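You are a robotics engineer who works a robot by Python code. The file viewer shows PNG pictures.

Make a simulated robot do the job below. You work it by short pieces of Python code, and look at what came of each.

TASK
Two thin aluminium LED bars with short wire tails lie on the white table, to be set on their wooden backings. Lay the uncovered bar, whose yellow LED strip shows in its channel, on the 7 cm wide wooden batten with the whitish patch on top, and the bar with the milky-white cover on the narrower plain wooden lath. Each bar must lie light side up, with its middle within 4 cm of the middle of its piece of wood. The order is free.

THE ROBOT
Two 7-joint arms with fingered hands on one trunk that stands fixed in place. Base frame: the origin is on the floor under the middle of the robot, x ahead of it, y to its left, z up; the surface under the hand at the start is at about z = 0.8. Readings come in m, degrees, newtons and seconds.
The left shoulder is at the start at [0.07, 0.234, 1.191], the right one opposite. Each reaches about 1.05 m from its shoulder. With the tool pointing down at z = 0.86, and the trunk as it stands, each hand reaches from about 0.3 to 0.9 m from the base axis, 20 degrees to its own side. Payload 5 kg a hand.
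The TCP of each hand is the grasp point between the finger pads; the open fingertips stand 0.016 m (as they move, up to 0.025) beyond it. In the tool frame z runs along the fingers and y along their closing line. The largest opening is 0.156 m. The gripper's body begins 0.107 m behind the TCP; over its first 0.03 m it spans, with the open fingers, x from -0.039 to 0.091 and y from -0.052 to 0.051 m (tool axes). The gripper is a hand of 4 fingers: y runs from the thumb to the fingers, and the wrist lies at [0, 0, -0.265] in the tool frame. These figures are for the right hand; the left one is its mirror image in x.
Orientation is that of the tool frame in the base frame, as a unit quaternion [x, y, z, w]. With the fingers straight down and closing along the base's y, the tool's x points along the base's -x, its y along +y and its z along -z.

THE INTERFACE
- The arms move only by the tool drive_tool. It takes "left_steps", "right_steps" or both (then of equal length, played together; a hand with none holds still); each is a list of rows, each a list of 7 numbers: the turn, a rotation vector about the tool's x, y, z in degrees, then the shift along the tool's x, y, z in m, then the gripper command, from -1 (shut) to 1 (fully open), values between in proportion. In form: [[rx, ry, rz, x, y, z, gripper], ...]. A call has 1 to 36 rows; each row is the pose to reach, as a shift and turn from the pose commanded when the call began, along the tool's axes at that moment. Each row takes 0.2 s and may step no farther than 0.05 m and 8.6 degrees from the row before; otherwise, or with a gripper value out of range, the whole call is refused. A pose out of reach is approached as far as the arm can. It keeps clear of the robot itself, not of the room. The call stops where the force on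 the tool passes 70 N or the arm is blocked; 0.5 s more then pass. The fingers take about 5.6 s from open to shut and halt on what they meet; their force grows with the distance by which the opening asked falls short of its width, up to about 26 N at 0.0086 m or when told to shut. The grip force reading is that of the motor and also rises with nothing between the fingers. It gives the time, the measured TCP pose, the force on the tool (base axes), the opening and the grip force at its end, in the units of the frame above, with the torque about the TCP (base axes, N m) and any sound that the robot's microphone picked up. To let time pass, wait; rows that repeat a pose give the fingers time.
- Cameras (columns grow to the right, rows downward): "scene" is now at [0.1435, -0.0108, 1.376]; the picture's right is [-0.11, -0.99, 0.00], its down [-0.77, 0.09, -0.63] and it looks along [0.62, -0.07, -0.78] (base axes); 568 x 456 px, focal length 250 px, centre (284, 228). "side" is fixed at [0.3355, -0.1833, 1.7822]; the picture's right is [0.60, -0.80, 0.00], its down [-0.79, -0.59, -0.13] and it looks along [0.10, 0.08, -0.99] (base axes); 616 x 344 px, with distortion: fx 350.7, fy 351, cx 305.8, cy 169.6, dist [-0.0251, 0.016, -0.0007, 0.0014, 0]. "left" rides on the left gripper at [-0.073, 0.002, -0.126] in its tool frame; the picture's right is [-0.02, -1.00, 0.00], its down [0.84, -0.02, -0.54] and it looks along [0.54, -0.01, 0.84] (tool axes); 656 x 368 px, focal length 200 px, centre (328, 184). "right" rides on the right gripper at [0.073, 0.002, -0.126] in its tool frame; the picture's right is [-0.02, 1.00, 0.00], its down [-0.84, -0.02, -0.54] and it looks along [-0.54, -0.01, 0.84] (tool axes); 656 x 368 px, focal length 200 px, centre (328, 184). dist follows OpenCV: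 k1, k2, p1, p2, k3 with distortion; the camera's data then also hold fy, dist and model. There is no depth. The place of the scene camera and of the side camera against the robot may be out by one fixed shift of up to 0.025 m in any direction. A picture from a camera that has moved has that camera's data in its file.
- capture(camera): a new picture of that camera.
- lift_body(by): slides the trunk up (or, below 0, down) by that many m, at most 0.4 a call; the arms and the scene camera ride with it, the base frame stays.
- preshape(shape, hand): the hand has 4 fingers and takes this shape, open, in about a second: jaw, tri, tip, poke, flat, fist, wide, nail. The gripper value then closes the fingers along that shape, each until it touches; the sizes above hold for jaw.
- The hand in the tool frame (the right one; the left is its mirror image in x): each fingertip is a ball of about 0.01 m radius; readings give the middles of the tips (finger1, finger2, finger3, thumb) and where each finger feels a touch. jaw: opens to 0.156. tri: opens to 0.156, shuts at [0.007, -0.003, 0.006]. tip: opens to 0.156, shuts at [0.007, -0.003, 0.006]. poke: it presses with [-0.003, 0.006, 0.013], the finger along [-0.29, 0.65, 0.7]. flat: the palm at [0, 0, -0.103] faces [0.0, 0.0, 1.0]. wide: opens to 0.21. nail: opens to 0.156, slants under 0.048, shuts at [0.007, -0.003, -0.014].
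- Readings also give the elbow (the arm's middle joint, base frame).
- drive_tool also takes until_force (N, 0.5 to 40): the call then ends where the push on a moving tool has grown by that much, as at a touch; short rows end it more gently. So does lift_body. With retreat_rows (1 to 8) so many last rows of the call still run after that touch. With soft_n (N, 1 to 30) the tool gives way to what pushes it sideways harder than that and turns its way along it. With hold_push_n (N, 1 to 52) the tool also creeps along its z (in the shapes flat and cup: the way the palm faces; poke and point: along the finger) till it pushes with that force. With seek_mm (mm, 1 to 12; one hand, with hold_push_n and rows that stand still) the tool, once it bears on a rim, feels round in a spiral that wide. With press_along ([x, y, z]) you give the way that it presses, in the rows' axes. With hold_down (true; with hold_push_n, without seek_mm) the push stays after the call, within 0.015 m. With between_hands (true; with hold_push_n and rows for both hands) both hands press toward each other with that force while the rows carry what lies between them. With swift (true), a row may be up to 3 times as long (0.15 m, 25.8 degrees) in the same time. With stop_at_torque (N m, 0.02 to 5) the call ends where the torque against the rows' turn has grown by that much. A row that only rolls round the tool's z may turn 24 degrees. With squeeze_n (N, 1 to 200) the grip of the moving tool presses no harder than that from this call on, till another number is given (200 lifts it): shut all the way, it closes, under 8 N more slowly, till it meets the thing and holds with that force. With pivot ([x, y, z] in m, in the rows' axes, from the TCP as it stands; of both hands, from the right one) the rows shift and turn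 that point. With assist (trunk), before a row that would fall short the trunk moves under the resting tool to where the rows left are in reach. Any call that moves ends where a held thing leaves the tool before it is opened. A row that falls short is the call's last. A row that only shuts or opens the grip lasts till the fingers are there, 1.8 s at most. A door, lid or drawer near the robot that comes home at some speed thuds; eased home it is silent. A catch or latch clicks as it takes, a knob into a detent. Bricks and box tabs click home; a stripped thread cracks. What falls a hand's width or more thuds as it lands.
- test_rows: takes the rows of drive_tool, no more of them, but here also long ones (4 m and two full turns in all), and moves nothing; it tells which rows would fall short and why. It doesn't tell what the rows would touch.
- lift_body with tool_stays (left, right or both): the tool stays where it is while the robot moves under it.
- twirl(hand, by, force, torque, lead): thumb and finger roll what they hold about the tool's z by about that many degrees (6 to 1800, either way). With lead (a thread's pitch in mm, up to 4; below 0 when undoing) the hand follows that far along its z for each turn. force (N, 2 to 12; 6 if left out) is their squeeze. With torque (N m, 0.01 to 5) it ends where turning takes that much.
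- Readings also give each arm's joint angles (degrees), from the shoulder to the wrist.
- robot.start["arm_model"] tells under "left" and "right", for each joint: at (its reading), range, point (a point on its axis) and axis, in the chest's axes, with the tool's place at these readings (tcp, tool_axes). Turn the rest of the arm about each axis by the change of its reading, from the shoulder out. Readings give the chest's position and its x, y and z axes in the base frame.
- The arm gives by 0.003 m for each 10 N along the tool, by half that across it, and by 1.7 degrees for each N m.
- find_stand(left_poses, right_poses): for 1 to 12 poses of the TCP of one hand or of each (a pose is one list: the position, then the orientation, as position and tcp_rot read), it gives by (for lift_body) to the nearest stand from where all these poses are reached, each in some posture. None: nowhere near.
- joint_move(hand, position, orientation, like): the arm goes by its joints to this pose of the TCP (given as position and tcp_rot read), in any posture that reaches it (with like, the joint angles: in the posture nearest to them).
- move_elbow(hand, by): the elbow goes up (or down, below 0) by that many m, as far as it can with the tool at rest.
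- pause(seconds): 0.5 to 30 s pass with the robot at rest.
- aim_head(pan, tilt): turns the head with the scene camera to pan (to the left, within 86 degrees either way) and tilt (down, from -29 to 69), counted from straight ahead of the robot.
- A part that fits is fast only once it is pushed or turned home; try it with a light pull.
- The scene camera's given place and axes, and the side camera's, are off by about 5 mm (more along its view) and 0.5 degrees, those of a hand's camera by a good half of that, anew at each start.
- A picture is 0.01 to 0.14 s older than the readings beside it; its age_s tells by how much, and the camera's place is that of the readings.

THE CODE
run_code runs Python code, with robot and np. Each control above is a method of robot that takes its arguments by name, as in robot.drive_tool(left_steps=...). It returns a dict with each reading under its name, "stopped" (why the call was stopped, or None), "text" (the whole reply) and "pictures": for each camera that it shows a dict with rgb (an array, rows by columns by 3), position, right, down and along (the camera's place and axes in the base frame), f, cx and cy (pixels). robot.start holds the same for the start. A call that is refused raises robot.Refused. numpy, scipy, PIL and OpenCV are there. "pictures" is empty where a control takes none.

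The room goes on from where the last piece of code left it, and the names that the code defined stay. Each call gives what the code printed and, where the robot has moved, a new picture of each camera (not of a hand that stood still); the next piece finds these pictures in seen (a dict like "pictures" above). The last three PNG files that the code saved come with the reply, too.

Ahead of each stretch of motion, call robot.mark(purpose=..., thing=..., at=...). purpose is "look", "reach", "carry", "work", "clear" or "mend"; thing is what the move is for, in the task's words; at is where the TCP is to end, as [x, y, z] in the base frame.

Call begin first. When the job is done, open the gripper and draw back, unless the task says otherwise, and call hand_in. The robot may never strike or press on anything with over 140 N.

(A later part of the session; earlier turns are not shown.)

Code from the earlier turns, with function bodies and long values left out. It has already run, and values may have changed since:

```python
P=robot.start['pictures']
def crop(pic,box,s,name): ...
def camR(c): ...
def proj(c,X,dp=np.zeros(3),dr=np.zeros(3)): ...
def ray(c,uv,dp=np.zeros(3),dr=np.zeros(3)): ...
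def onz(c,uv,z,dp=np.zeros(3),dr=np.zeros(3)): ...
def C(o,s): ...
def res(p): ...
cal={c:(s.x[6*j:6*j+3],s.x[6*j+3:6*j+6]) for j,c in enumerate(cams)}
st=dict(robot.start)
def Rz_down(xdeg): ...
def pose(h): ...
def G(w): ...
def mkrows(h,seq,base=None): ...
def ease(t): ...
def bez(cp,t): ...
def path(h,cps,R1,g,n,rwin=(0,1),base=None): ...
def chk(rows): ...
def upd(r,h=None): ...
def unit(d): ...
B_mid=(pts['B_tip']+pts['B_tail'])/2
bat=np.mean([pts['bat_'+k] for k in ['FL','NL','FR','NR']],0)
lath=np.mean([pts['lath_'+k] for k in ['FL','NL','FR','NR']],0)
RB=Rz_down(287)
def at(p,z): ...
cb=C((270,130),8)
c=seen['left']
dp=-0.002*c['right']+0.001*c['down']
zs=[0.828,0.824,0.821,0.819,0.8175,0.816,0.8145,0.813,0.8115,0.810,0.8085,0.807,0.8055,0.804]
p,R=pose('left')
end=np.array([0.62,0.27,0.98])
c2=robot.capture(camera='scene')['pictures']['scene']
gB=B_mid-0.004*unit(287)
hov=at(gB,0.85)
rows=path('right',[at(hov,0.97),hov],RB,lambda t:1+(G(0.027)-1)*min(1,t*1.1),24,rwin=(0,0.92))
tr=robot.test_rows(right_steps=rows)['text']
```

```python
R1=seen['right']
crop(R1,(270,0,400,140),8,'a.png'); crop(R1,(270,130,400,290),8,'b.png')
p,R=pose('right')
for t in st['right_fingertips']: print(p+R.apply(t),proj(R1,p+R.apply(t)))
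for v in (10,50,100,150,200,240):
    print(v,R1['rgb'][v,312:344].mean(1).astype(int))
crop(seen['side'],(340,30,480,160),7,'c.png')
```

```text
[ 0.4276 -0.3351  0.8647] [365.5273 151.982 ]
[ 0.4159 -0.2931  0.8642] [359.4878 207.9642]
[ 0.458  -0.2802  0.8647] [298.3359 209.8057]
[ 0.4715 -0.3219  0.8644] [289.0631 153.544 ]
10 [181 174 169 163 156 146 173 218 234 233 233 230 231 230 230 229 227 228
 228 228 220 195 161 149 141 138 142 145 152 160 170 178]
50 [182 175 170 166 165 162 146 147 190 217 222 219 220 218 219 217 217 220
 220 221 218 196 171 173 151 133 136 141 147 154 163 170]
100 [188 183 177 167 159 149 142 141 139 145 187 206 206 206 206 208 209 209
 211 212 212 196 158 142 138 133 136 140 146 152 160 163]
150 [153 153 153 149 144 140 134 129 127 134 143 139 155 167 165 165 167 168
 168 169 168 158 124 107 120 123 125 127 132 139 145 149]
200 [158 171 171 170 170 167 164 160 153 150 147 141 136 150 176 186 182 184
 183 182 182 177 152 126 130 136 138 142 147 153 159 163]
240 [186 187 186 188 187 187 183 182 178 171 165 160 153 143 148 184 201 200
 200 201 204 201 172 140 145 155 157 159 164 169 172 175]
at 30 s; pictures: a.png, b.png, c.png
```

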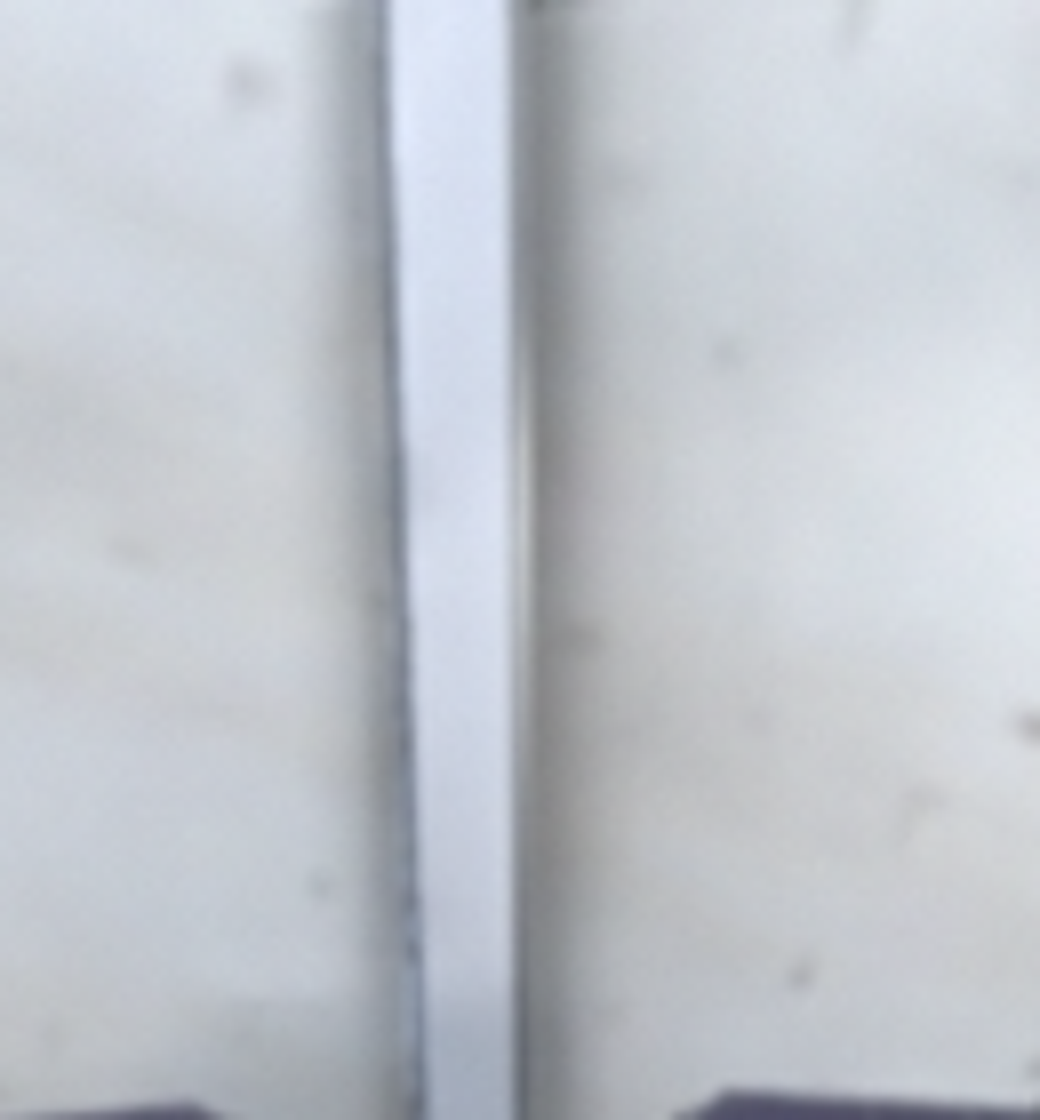

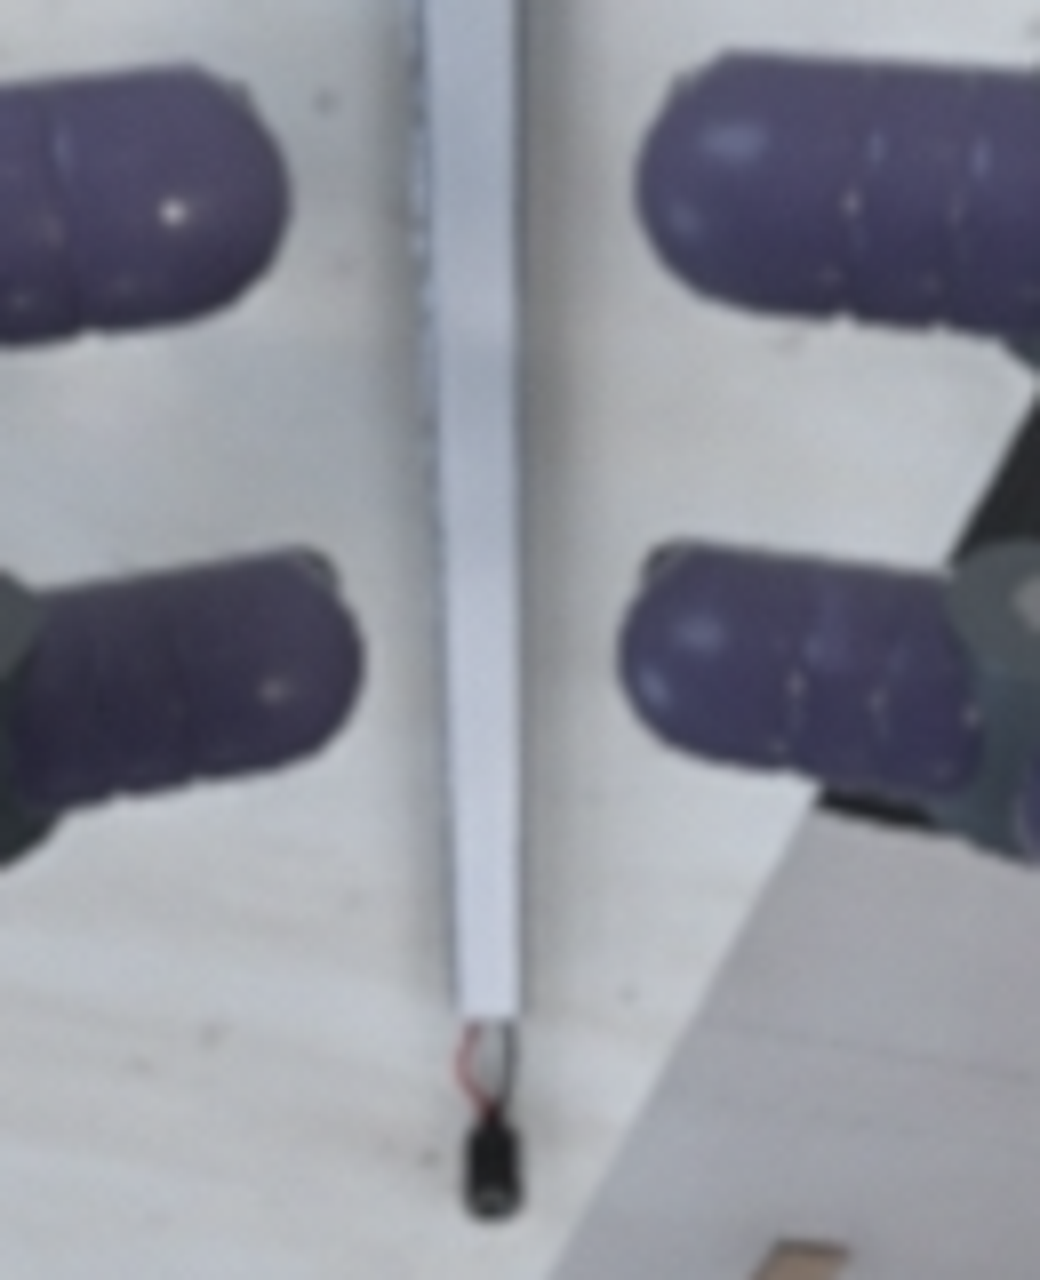

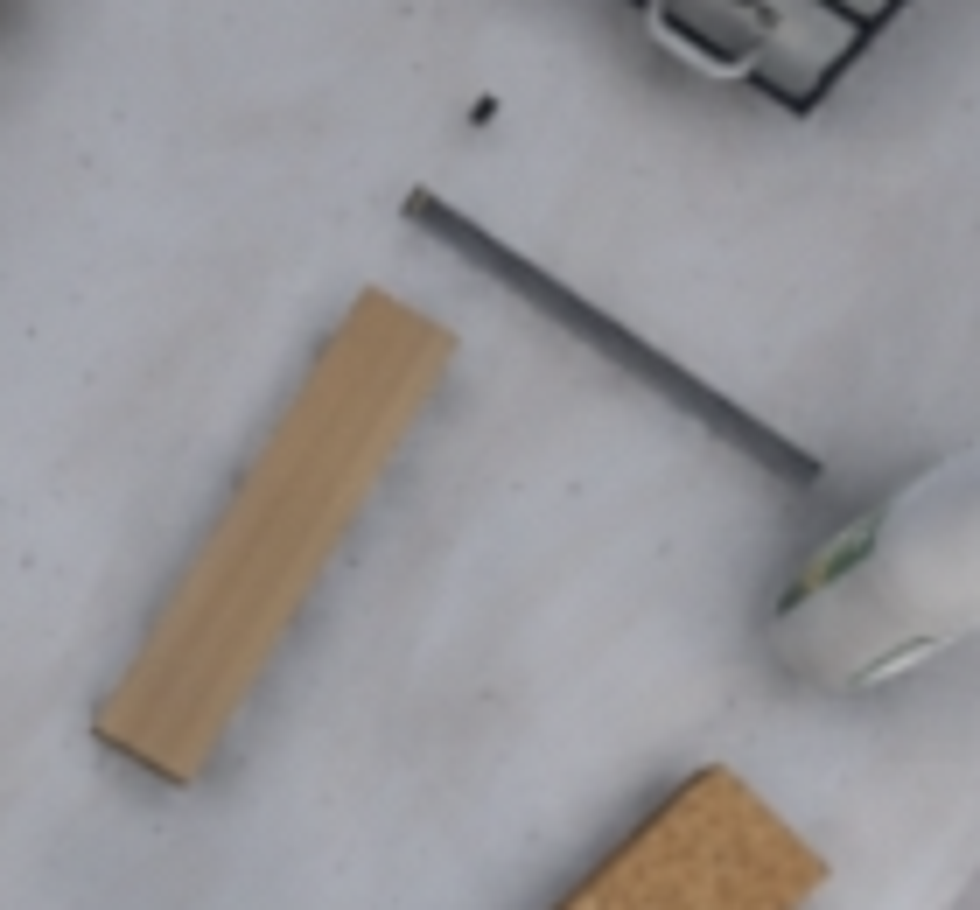

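```python
dp=-0.001*R1['right']-0.001*R1['down']
for n,uv in [('c',(326.2,10.5)),('c',(327.1,50.5)),('c',(328.0,100.5)),('c',(329,150.5)),('c',(329.9,200.5)),('c',(330.9,240.5)),('end',cb(490,1020)),('l',(318.6,10.5)),('r',(333.7,10.5)),('plug',cb(493,1200))]:
    X=onz(R1,uv,0.81,dp); print(n,X,R.inv().apply(X-p))
```

```text
c [ 0.4704 -0.399   0.81  ] [0.0954 0.0004 0.041 ]
c [ 0.4644 -0.379   0.81  ] [0.0745 0.0004 0.0409]
c [ 0.4554 -0.3481  0.81  ] [0.0424 0.0001 0.0408]
c [ 0.4436 -0.3082  0.81  ] [ 0.0008 -0.0001  0.0407]
c [ 0.4278 -0.2547  0.81  ] [-0.055  -0.0006  0.0405]
c [ 0.4104 -0.1965  0.81  ] [-0.1157 -0.0007  0.0404]
end [ 0.4013 -0.1658  0.81  ] [-0.1478 -0.0009  0.0403]
l [ 0.4751 -0.3977  0.81  ] [ 0.0956 -0.0044  0.041 ]
r [ 0.4659 -0.4002  0.81  ] [0.0953 0.0051 0.041 ]
plug [ 0.3871 -0.1175  0.81  ] [-0.1981 -0.0013  0.0401]
at 30 s; pictures: none, as the robot has not moved
```

```python
gB=p+R.apply([-0.002,0,0]); RB=Rz_down(286.7)
robot.mark(purpose='reach',thing='LED bar with the milky-white cover',at=[float(gB[0]),float(gB[1]),0.796])
zs=[0.846,0.841,0.836,0.831,0.826,0.821,0.816,0.811,0.807,0.8035,0.801,0.799,0.7975,0.796,0.7945,0.793,0.7915,0.790,0.7885]
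seq=[(at(p+(gB-p)*ease((i+1)/5),z),RB,G(0.027)) for i,z in enumerate(zs)]
r=upd(robot.drive_tool(right_steps=mkrows('right',seq),until_force=3),'right')
if r['stopped'] and r['right_position'][2]<0.7995:
    rows=[[0,0,0,0,0,0,G(0.027)]]*2+[[0,0,0,0,0,0,-1]]*2
    r=upd(robot.drive_tool(right_steps=rows,hold_push_n=3,squeeze_n=5),'right')
```

```text
t 33.4 stopped stopped in row 16 (right hand): the force on the tool changed by as much as was asked; the commanded pose now lies on the row's line, as far along as the tool got
  right_position [0.4425, -0.3031, 0.7961]
  right_tcp_rot [0.803, -0.596, -0.002, -0.003]
  right_contact_force [-0.3, -1.1, 0.9]
  right_torque [-0.01, -0.01, 0.0]
  right_gripper_width 0.0257
  right_grip_force 0.0
  right_shape nail
  right_fingertips [[0.0228, 0.0232, -0.0145], [-0.0217, 0.0231, -0.0142], [-0.0218, -0.0231, -0.0144], [0.0221, -0.0229, -0.0136]]
  right_touch [[0.0215, 0.0226, -0.0047], None, None, None]
  right_joint angles [57.4, 83.7, -74.5, 119.4, -101.2, 76.8, 19.7]
  right_elbow [0.1345, -0.5778, 1.1602]
  right joints allow a turn about the tool's z of [150.0, -190.0]
  stopped in row 16 (right hand) the force on the tool changed by as much as was asked; the commanded pose now lies on the row's line, as far along as the tool got
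t 35.5 stopped None
  left_mean force [0.14, -0.08, 0.17]
  right_position [0.442, -0.305, 0.7959]
  right_tcp_rot [0.802, -0.597, -0.002, -0.004]
  right_contact_force [-1.1, 0.7, 2.8]
  right_mean force [-0.24, -0.02, 2.52]
  right_torque [0.05, -0.02, -0.05]
  right_gripper_width 0.0096
  right_grip_force 5.1
  right_shape nail
  right_fingertips [[0.0216, 0.0129, -0.0154], [-0.0217, 0.0129, -0.0134], [-0.0214, -0.0129, -0.0136], [0.022, -0.0136, -0.0152]]
  right_touch [[0.0224, 0.0069, -0.0121], [-0.0222, 0.0055, -0.0112], [-0.0217, -0.0071, -0.0108], [0.023, -0.0066, -0.0122]]
  right_joint angles [57.3, 83.7, -74.5, 119.4, -101.2, 76.7, 19.8]
  right_elbow [0.1345, -0.5778, 1.1602]
  right joints allow a turn about the tool's z of [150.0, -190.0]
at 36 s; pictures: scene, right, side
```

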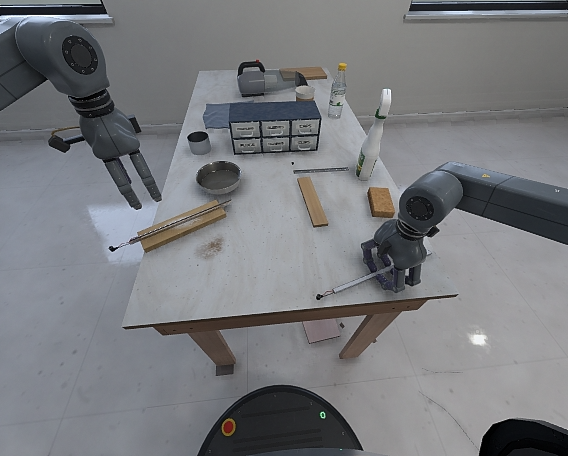

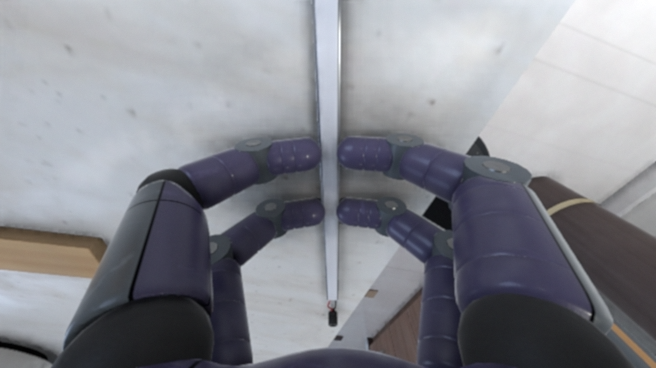

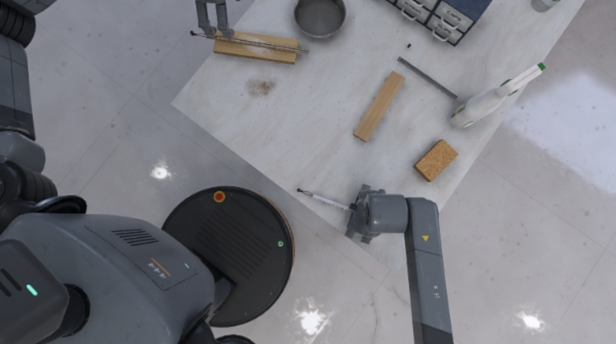

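```python
pgB,RgB=pose('right')
RB2=Rz_down(4.7)
tgtB=at(lath,0.806)-0.011*unit(4.7)
robot.mark(purpose='carry',thing='LED bar with the milky-white cover',at=[float(v) for v in tgtB])
seq=[(pgB+[0,0,dz],RgB,-1) for dz in (0.004,0.011,0.019,0.027,0.035,0.043)]
r=upd(robot.drive_tool(right_steps=mkrows('right',seq)),'right')
ok=(not r['stopped']) and r['right_gripper_width']>0.008 and all(t is not None for t in r.get('right_touch',[None]))
if ok:
    p,R=pose('right')
    rows=path('right',[at(p,0.88),at(tgtB,0.89),at(tgtB,0.826)],RB2,-1,21,rwin=(0.03,0.92))
    print(chk(rows))
    r=upd(robot.drive_tool(right_steps=rows),'right')
```

```text
t 37.2 stopped None
  right_position [0.4424, -0.3025, 0.8373]
  right_tcp_rot [0.803, -0.596, -0.002, -0.004]
  right_contact_force [-0.7, -0.5, -0.6]
  right_torque [-0.01, -0.02, 0.05]
  right_gripper_width 0.0081
  right_grip_force 5.0
  right_shape nail
  right_fingertips [[0.0222, 0.0117, -0.0151], [-0.0224, 0.0118, -0.0149], [-0.0214, -0.0129, -0.0136], [0.022, -0.0136, -0.0152]]
  right_touch [[0.0171, 0.0047, -0.0071], [-0.0218, 0.0062, -0.006], [-0.0221, -0.0058, -0.0061], [0.0284, -0.0074, -0.0059]]
  right_joint angles [59.6, 85.4, -71.3, 121.5, -97.9, 81.0, 19.5]
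  right_elbow [0.1268, -0.5807, 1.1692]
  right joints allow a turn about the tool's z of [150.0, -190.0]
(np.float64(0.03180914349583042), np.float64(6.2273493768592685))
t 41.7 stopped None
  right_position [0.708, -0.1691, 0.8239]
  right_tcp_rot [0.999, 0.041, 0.001, 0.004]
  right_contact_force [0.3, 0.3, 0.4]
  right_torque [0.0, 0.02, -0.01]
  right_gripper_width 0.0081
  right_grip_force 4.5
  right_shape nail
  right_fingertips [[0.0222, 0.0117, -0.0151], [-0.0224, 0.0118, -0.0149], [-0.0214, -0.0129, -0.0136], [0.022, -0.0136, -0.0152]]
  right_touch [[0.0184, 0.0057, -0.0063], [-0.0256, 0.0064, -0.0044], [-0.0188, -0.0076, -0.0054], [0.0268, -0.0078, -0.0053]]
  right_joint angles [72.3, 35.9, -74.9, 68.3, -105.3, 88.9, -63.9]
  right_elbow [0.3628, -0.416, 1.1058]
  right joints allow a turn about the tool's z of [240.0, -100.0]
at 42 s; pictures: scene, right, side
```

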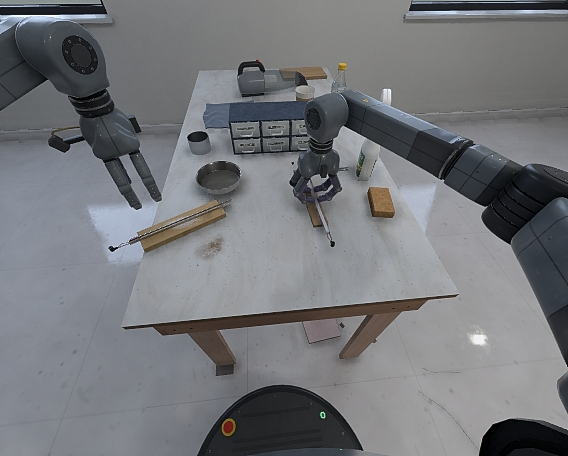

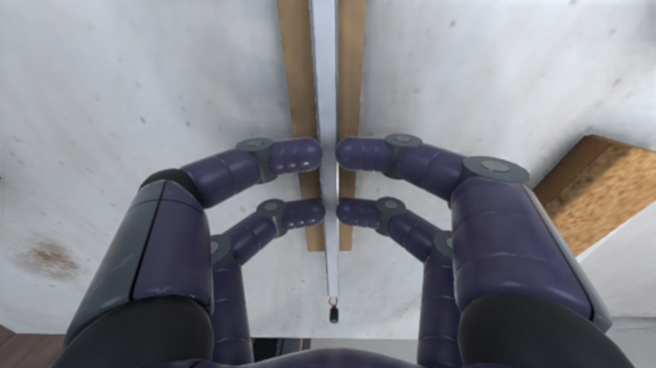

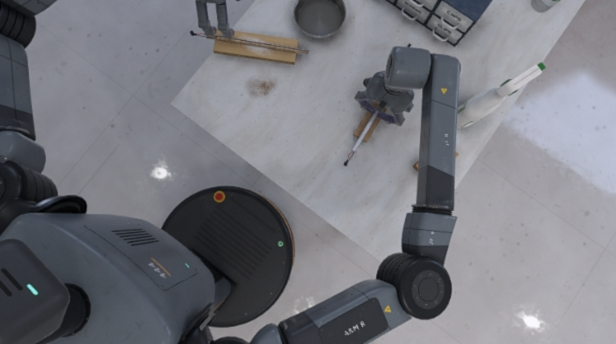

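```python
p,R=pose('right'); c=seen['right']; dp=-0.001*c['right']-0.001*c['down']
for uv in [(307.5,251.5),(352,250.5),(277,0),(367,0)]: X=onz(c,uv,0.81,dp); print(X,R.inv().apply(X-p))
crop(c,(260,0,400,170),6,'a.png'); crop(c,(260,170,400,340),6,'b.png'); crop(seen['scene'],(275,150,365,260),9,'c.png')
```

```text
[ 0.6032 -0.1515  0.81  ] [-0.103  -0.0262  0.0135]
[ 0.6072 -0.1988  0.81  ] [-0.103   0.0212  0.0139]
[ 0.8026 -0.1355  0.81  ] [ 0.0971 -0.0258  0.0139]
[ 0.8054 -0.1823  0.81  ] [0.0959 0.0211 0.0142]
at 42 s; pictures: a.png, b.png, c.png
```

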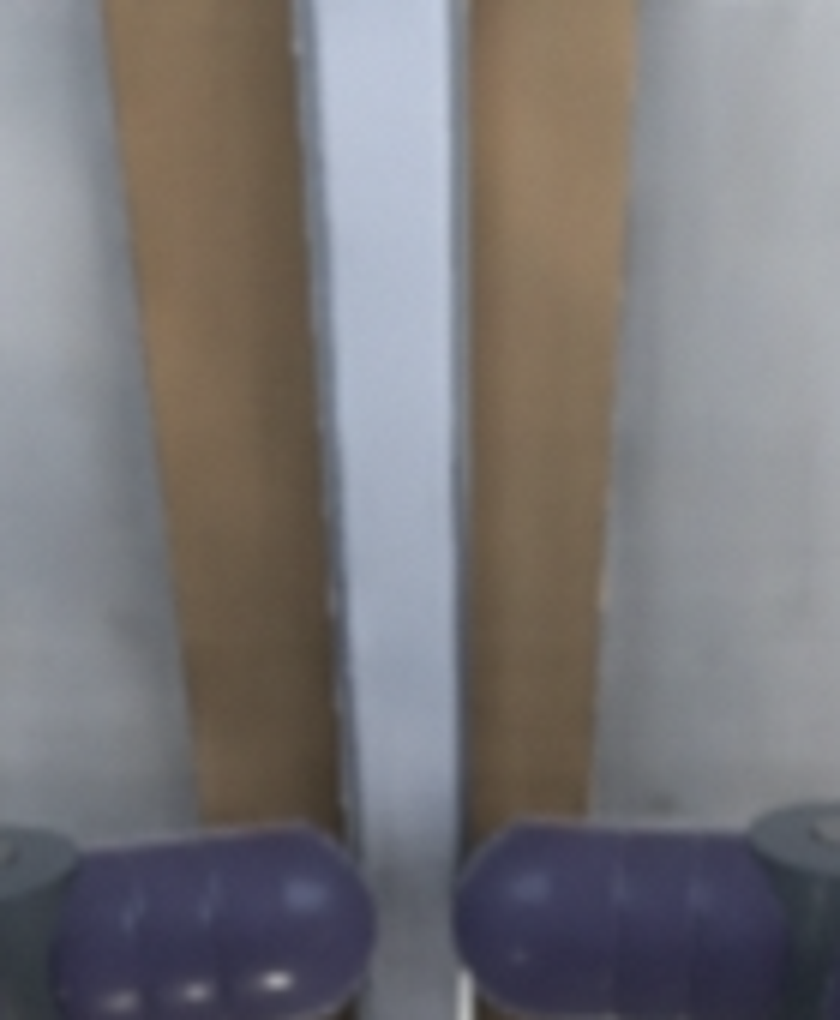

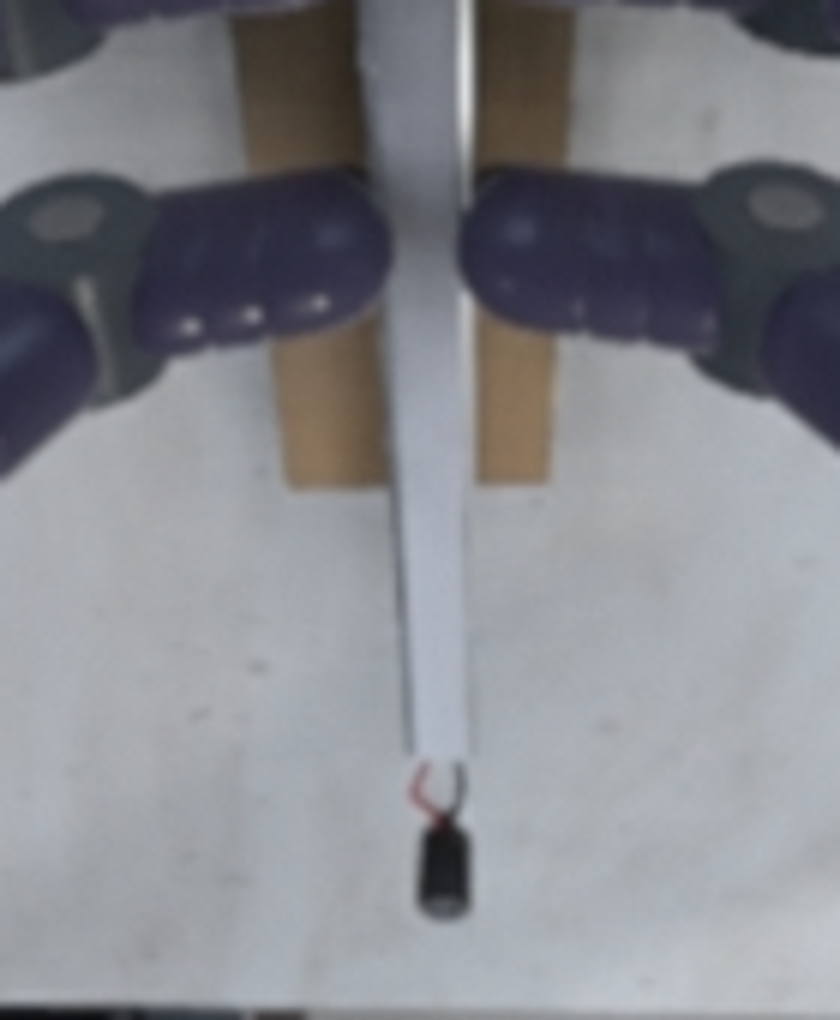

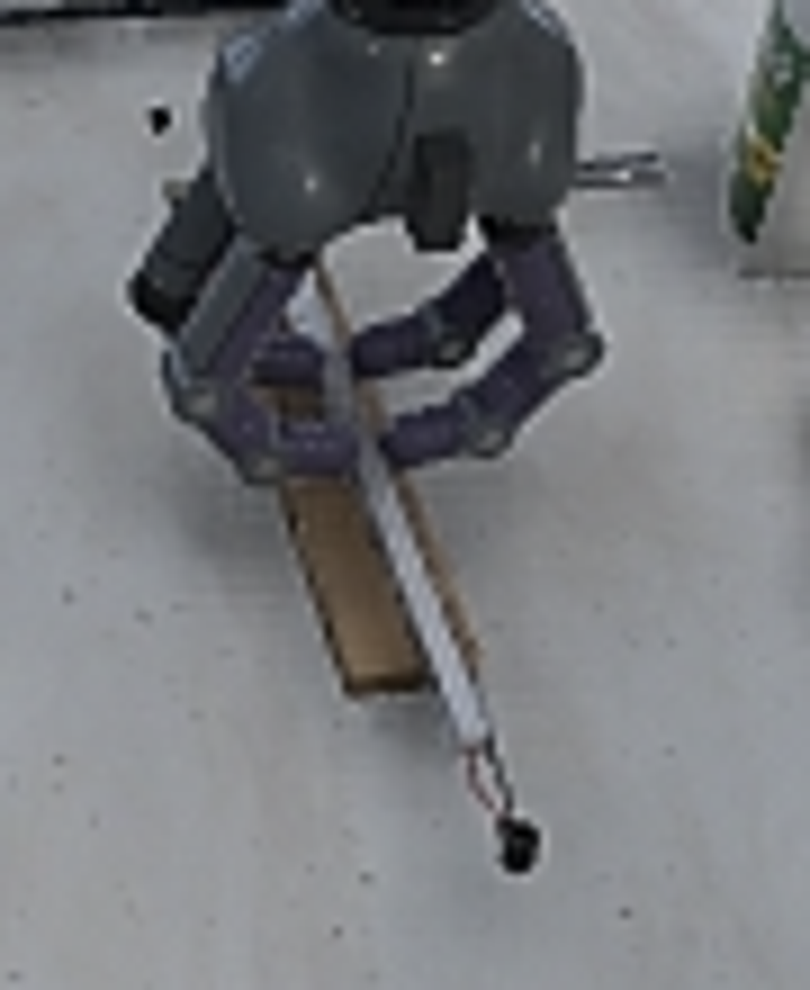

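```python
tg=p+R.apply([-0.002,-0.0012,0])
zs=[0.8215,0.819,0.8165,0.8145,0.8125,0.811,0.8095,0.808,0.8065,0.805,0.8035,0.802,0.8005,0.799,0.7975]
r=upd(robot.drive_tool(right_steps=mkrows('right',[(at(p+(tg-p)*ease((i+1)/4),z),R,-1) for i,z in enumerate(zs)]),until_force=2.5),'right')
```

```text
t 44.1 stopped stopped in row 9 (right hand): the force on the tool changed by as much as was asked; the commanded pose now lies on the row's line, as far along as the tool got
  right_position [0.7055, -0.1679, 0.812]
  right_tcp_rot [0.999, 0.04, 0.001, 0.002]
  right_contact_force [-0.1, 0.1, 0.4]
  right_torque [-0.01, -0.01, -0.03]
  right_gripper_width 0.0085
  right_grip_force 5.0
  right_shape nail
  right_fingertips [[0.0222, 0.0117, -0.0151], [-0.0218, 0.0122, -0.0139], [-0.0214, -0.0129, -0.0136], [0.0216, -0.0122, -0.0155]]
  right_touch [[0.0178, 0.0045, -0.0061], [-0.0254, 0.0057, -0.0054], [-0.0183, -0.0062, -0.0064], [0.0256, -0.0069, -0.0062]]
  right_joint angles [71.4, 35.7, -75.2, 68.1, -105.7, 87.7, -63.9]
  right_elbow [0.3627, -0.4137, 1.1036]
  right joints allow a turn about the tool's z of [240.0, -100.0]
  stopped in row 9 (right hand) the force on the tool changed by as much as was asked; the commanded pose now lies on the row's line, as far along as the tool got
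at 44 s; pictures: scene, right, side
```

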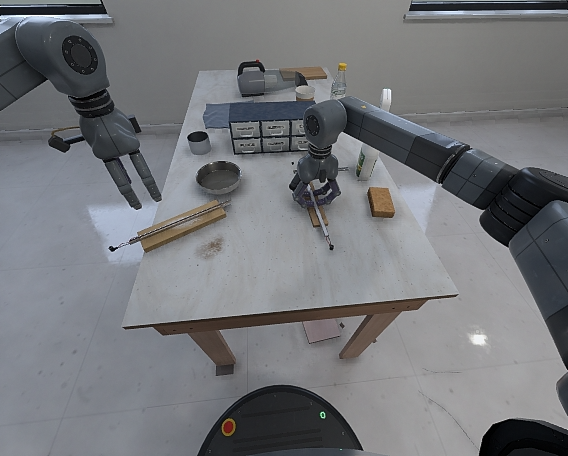

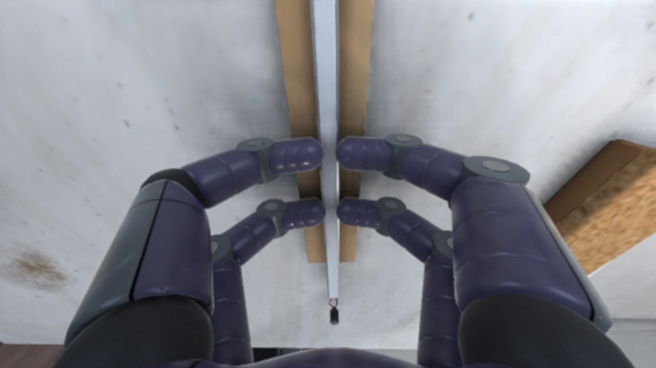

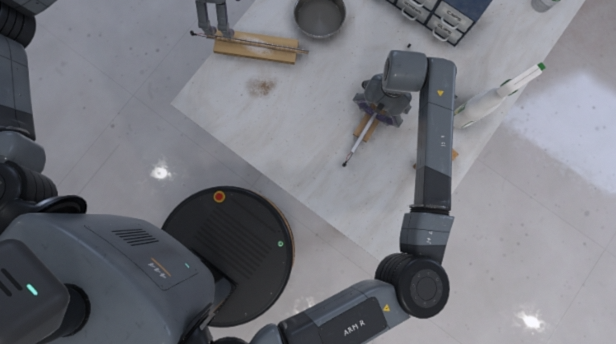

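```python
p,R=pose('right')
end=np.array([0.63,-0.26,0.98])
robot.mark(purpose='clear',thing='LED bar with the milky-white cover',at=[float(v) for v in end])
rows=[[0,0,0,0,0,0,G(0.026)]]+path('right',[at(p,0.89),at(p,0.95),end],R,lambda t:G(0.026+0.05*max(0,(t-0.3)/0.7)),12)
print(chk(rows))
r=upd(robot.drive_tool(right_steps=rows),'right')
c2=robot.capture(camera='scene')['pictures']['scene']
crop(c2,(275,150,365,260),9,'a.png')
c3=robot.capture(camera='left')['pictures']['left']
crop(c3,(190,230,370,330),7,'b.png')
```

```text
(np.float64(0.026514641442798765), np.float64(0.0))
t 48.0 stopped None
  right_position [0.6311, -0.2592, 0.9781]
  right_tcp_rot [0.999, 0.041, -0.002, 0.002]
  right_contact_force [0.1, 0.5, 0.1]
  right_torque [-0.03, 0.03, 0.01]
  right_gripper_width 0.0757
  right_grip_force 0.1
  right_shape nail
  right_fingertips [[0.0217, 0.0481, 0.0068], [-0.022, 0.0481, 0.006], [-0.0216, -0.0483, 0.0076], [0.0224, -0.0475, 0.0055]]
  right_joint angles [78.9, 54.8, -68.6, 88.0, -97.0, 102.2, -63.3]
  right_elbow [0.2962, -0.5035, 1.1583]
  right joints allow a turn about the tool's z of [230.0, -100.0]
at 48 s; pictures: scene, right, side, a.png, b.png
```

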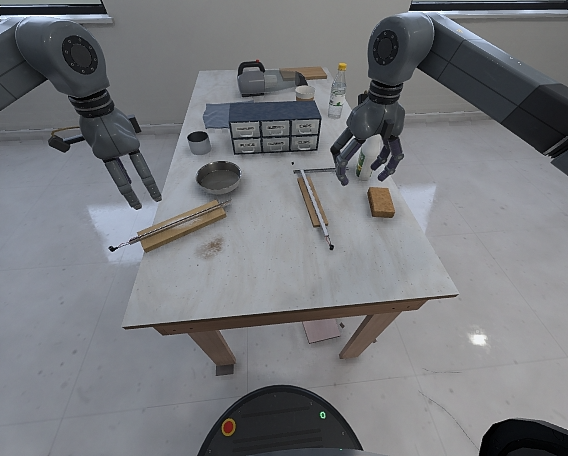

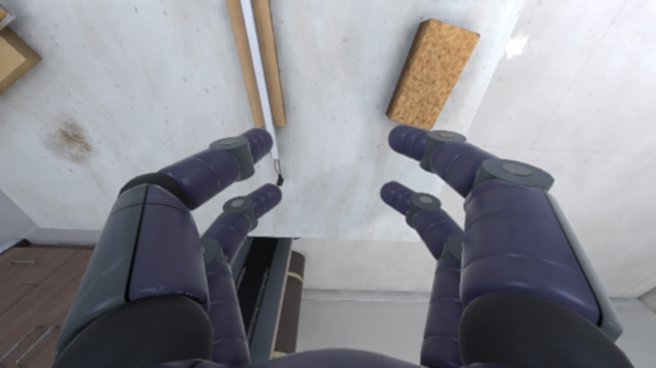

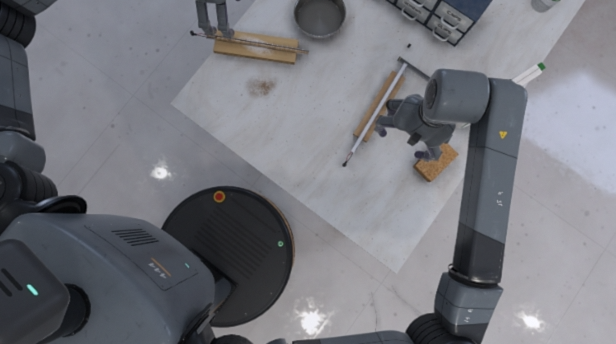

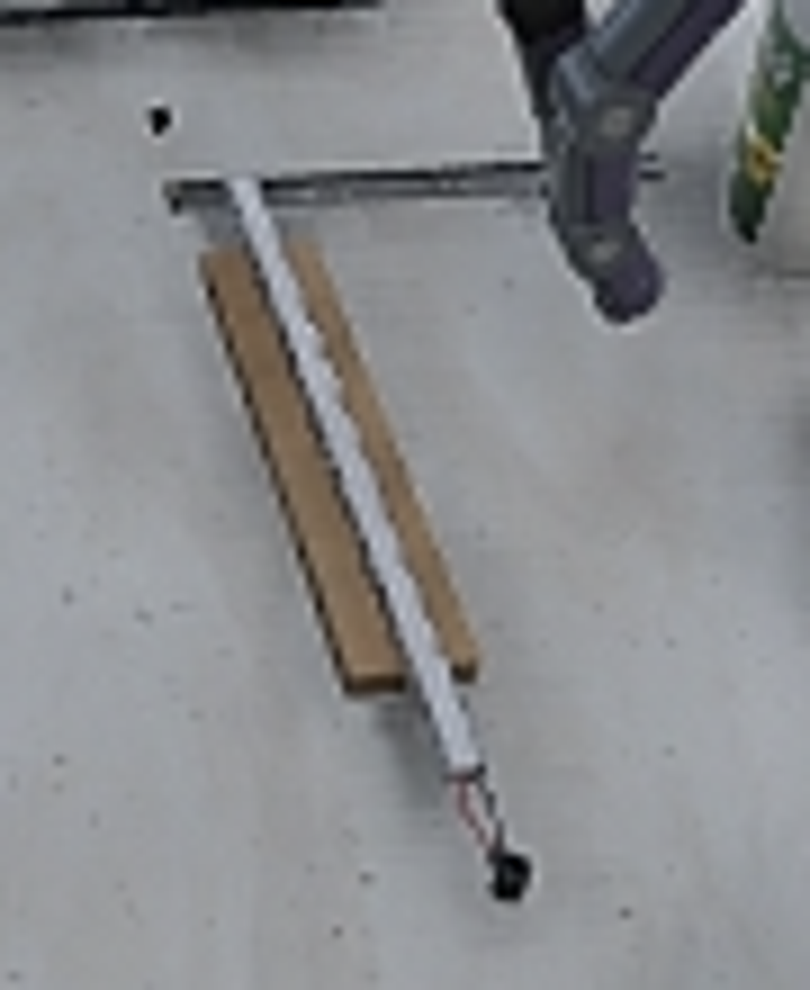

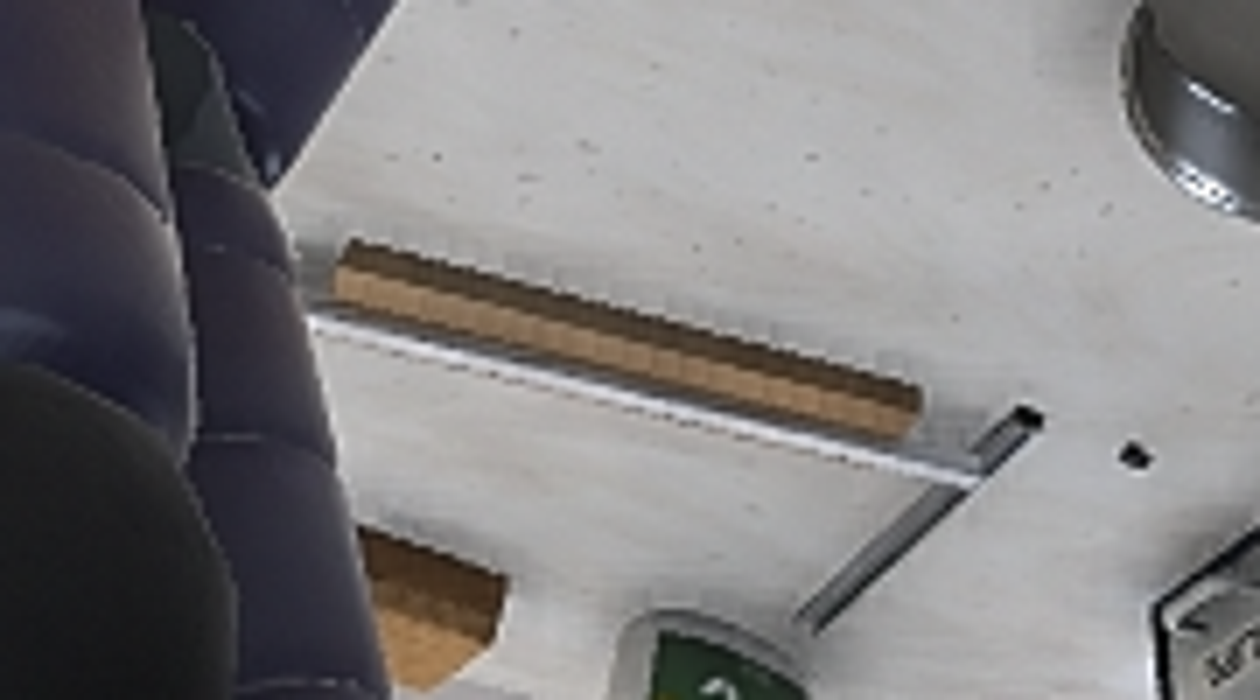

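```python
S=seen['scene']; k=C((275,150),9); k2=C((90,170),6)
bt=onz(S,k(243,180),0.823,*cal['scene']); bl=onz(S,k(464,768),0.823,*cal['scene'])
print('B',bt,bl,np.linalg.norm(bt-bl),(bt+bl)/2-lath)
a1=onz(S,k2(848,190),0.829,*cal['scene']); a2=onz(S,k2(238,426),0.829,*cal['scene'])
print('A',a1,a2,np.linalg.norm(a1-a2),(a1+a2)/2-bat)
d=np.abs(S['rgb'].astype(int)-P['scene']['rgb'].astype(int)).clip(0,85)*3
crop({'rgb':d.astype(np.uint8)},(90,50,470,340),3,'a.png')
crop(c3,(280,0,390,240),5,'b.png')
crop(seen['side'],(330,35,450,175),8,'c.png')
```

```text
B [ 0.8566 -0.1549  0.823 ] [ 0.56   -0.1796  0.823 ] 0.2976810512263762 [-0.0103 -0.0007  0.0091]
A [0.7137 0.0876 0.829 ] [0.5881 0.355  0.829 ] 0.2954722388897075 [ 0.0006 -0.0053  0.0096]
at 48 s; pictures: a.png, b.png, c.png
```

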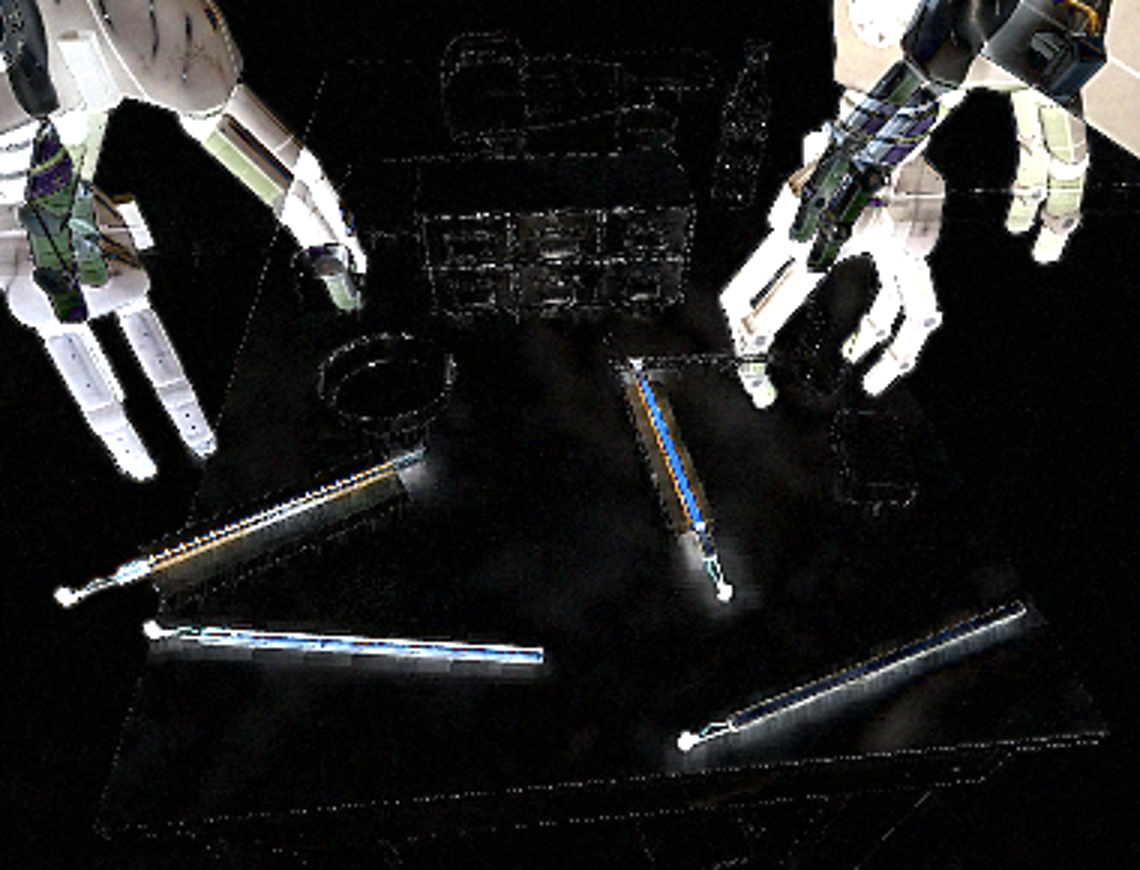

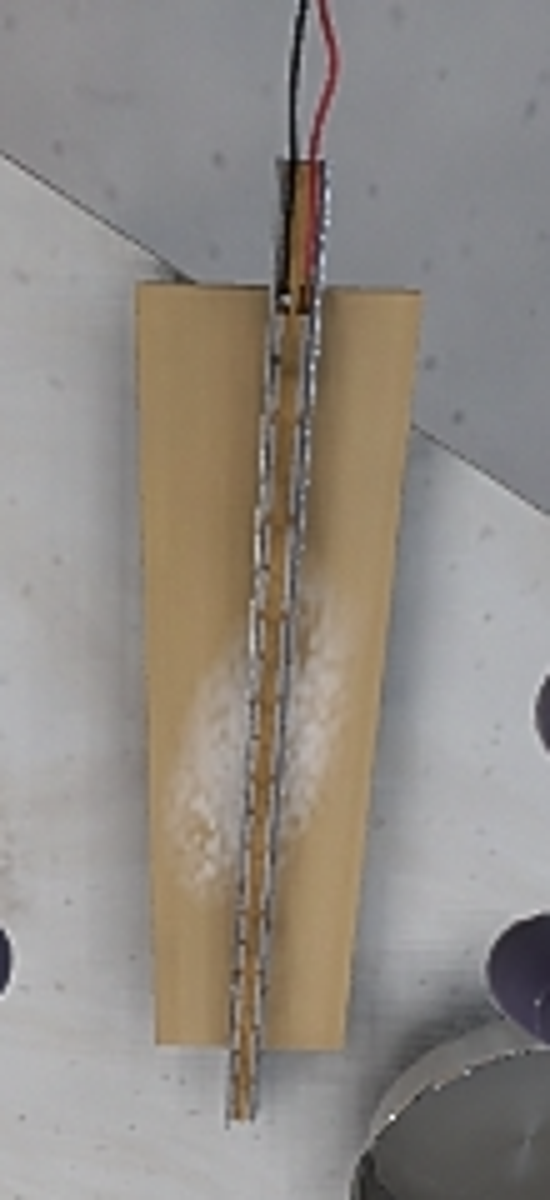

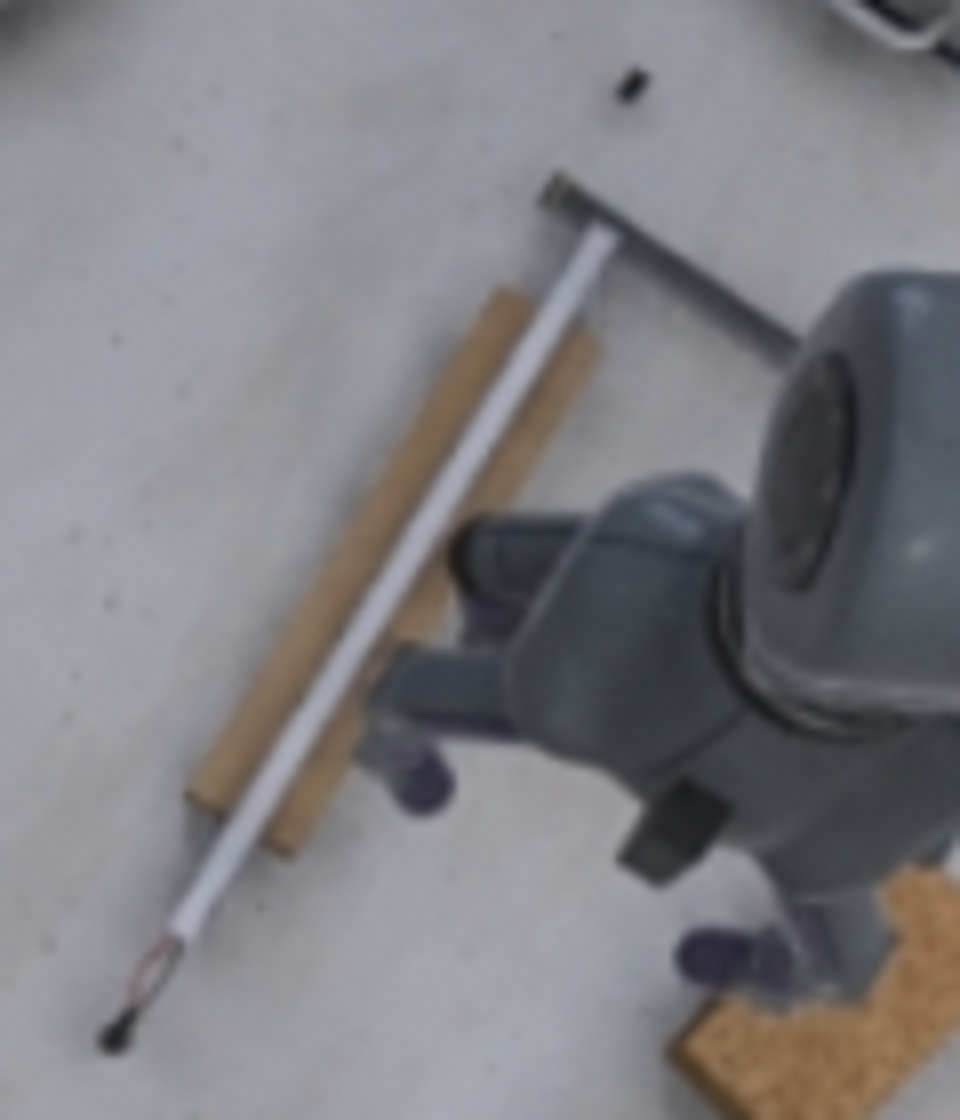

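Request:
hand_in()

```text
Handed in.
```

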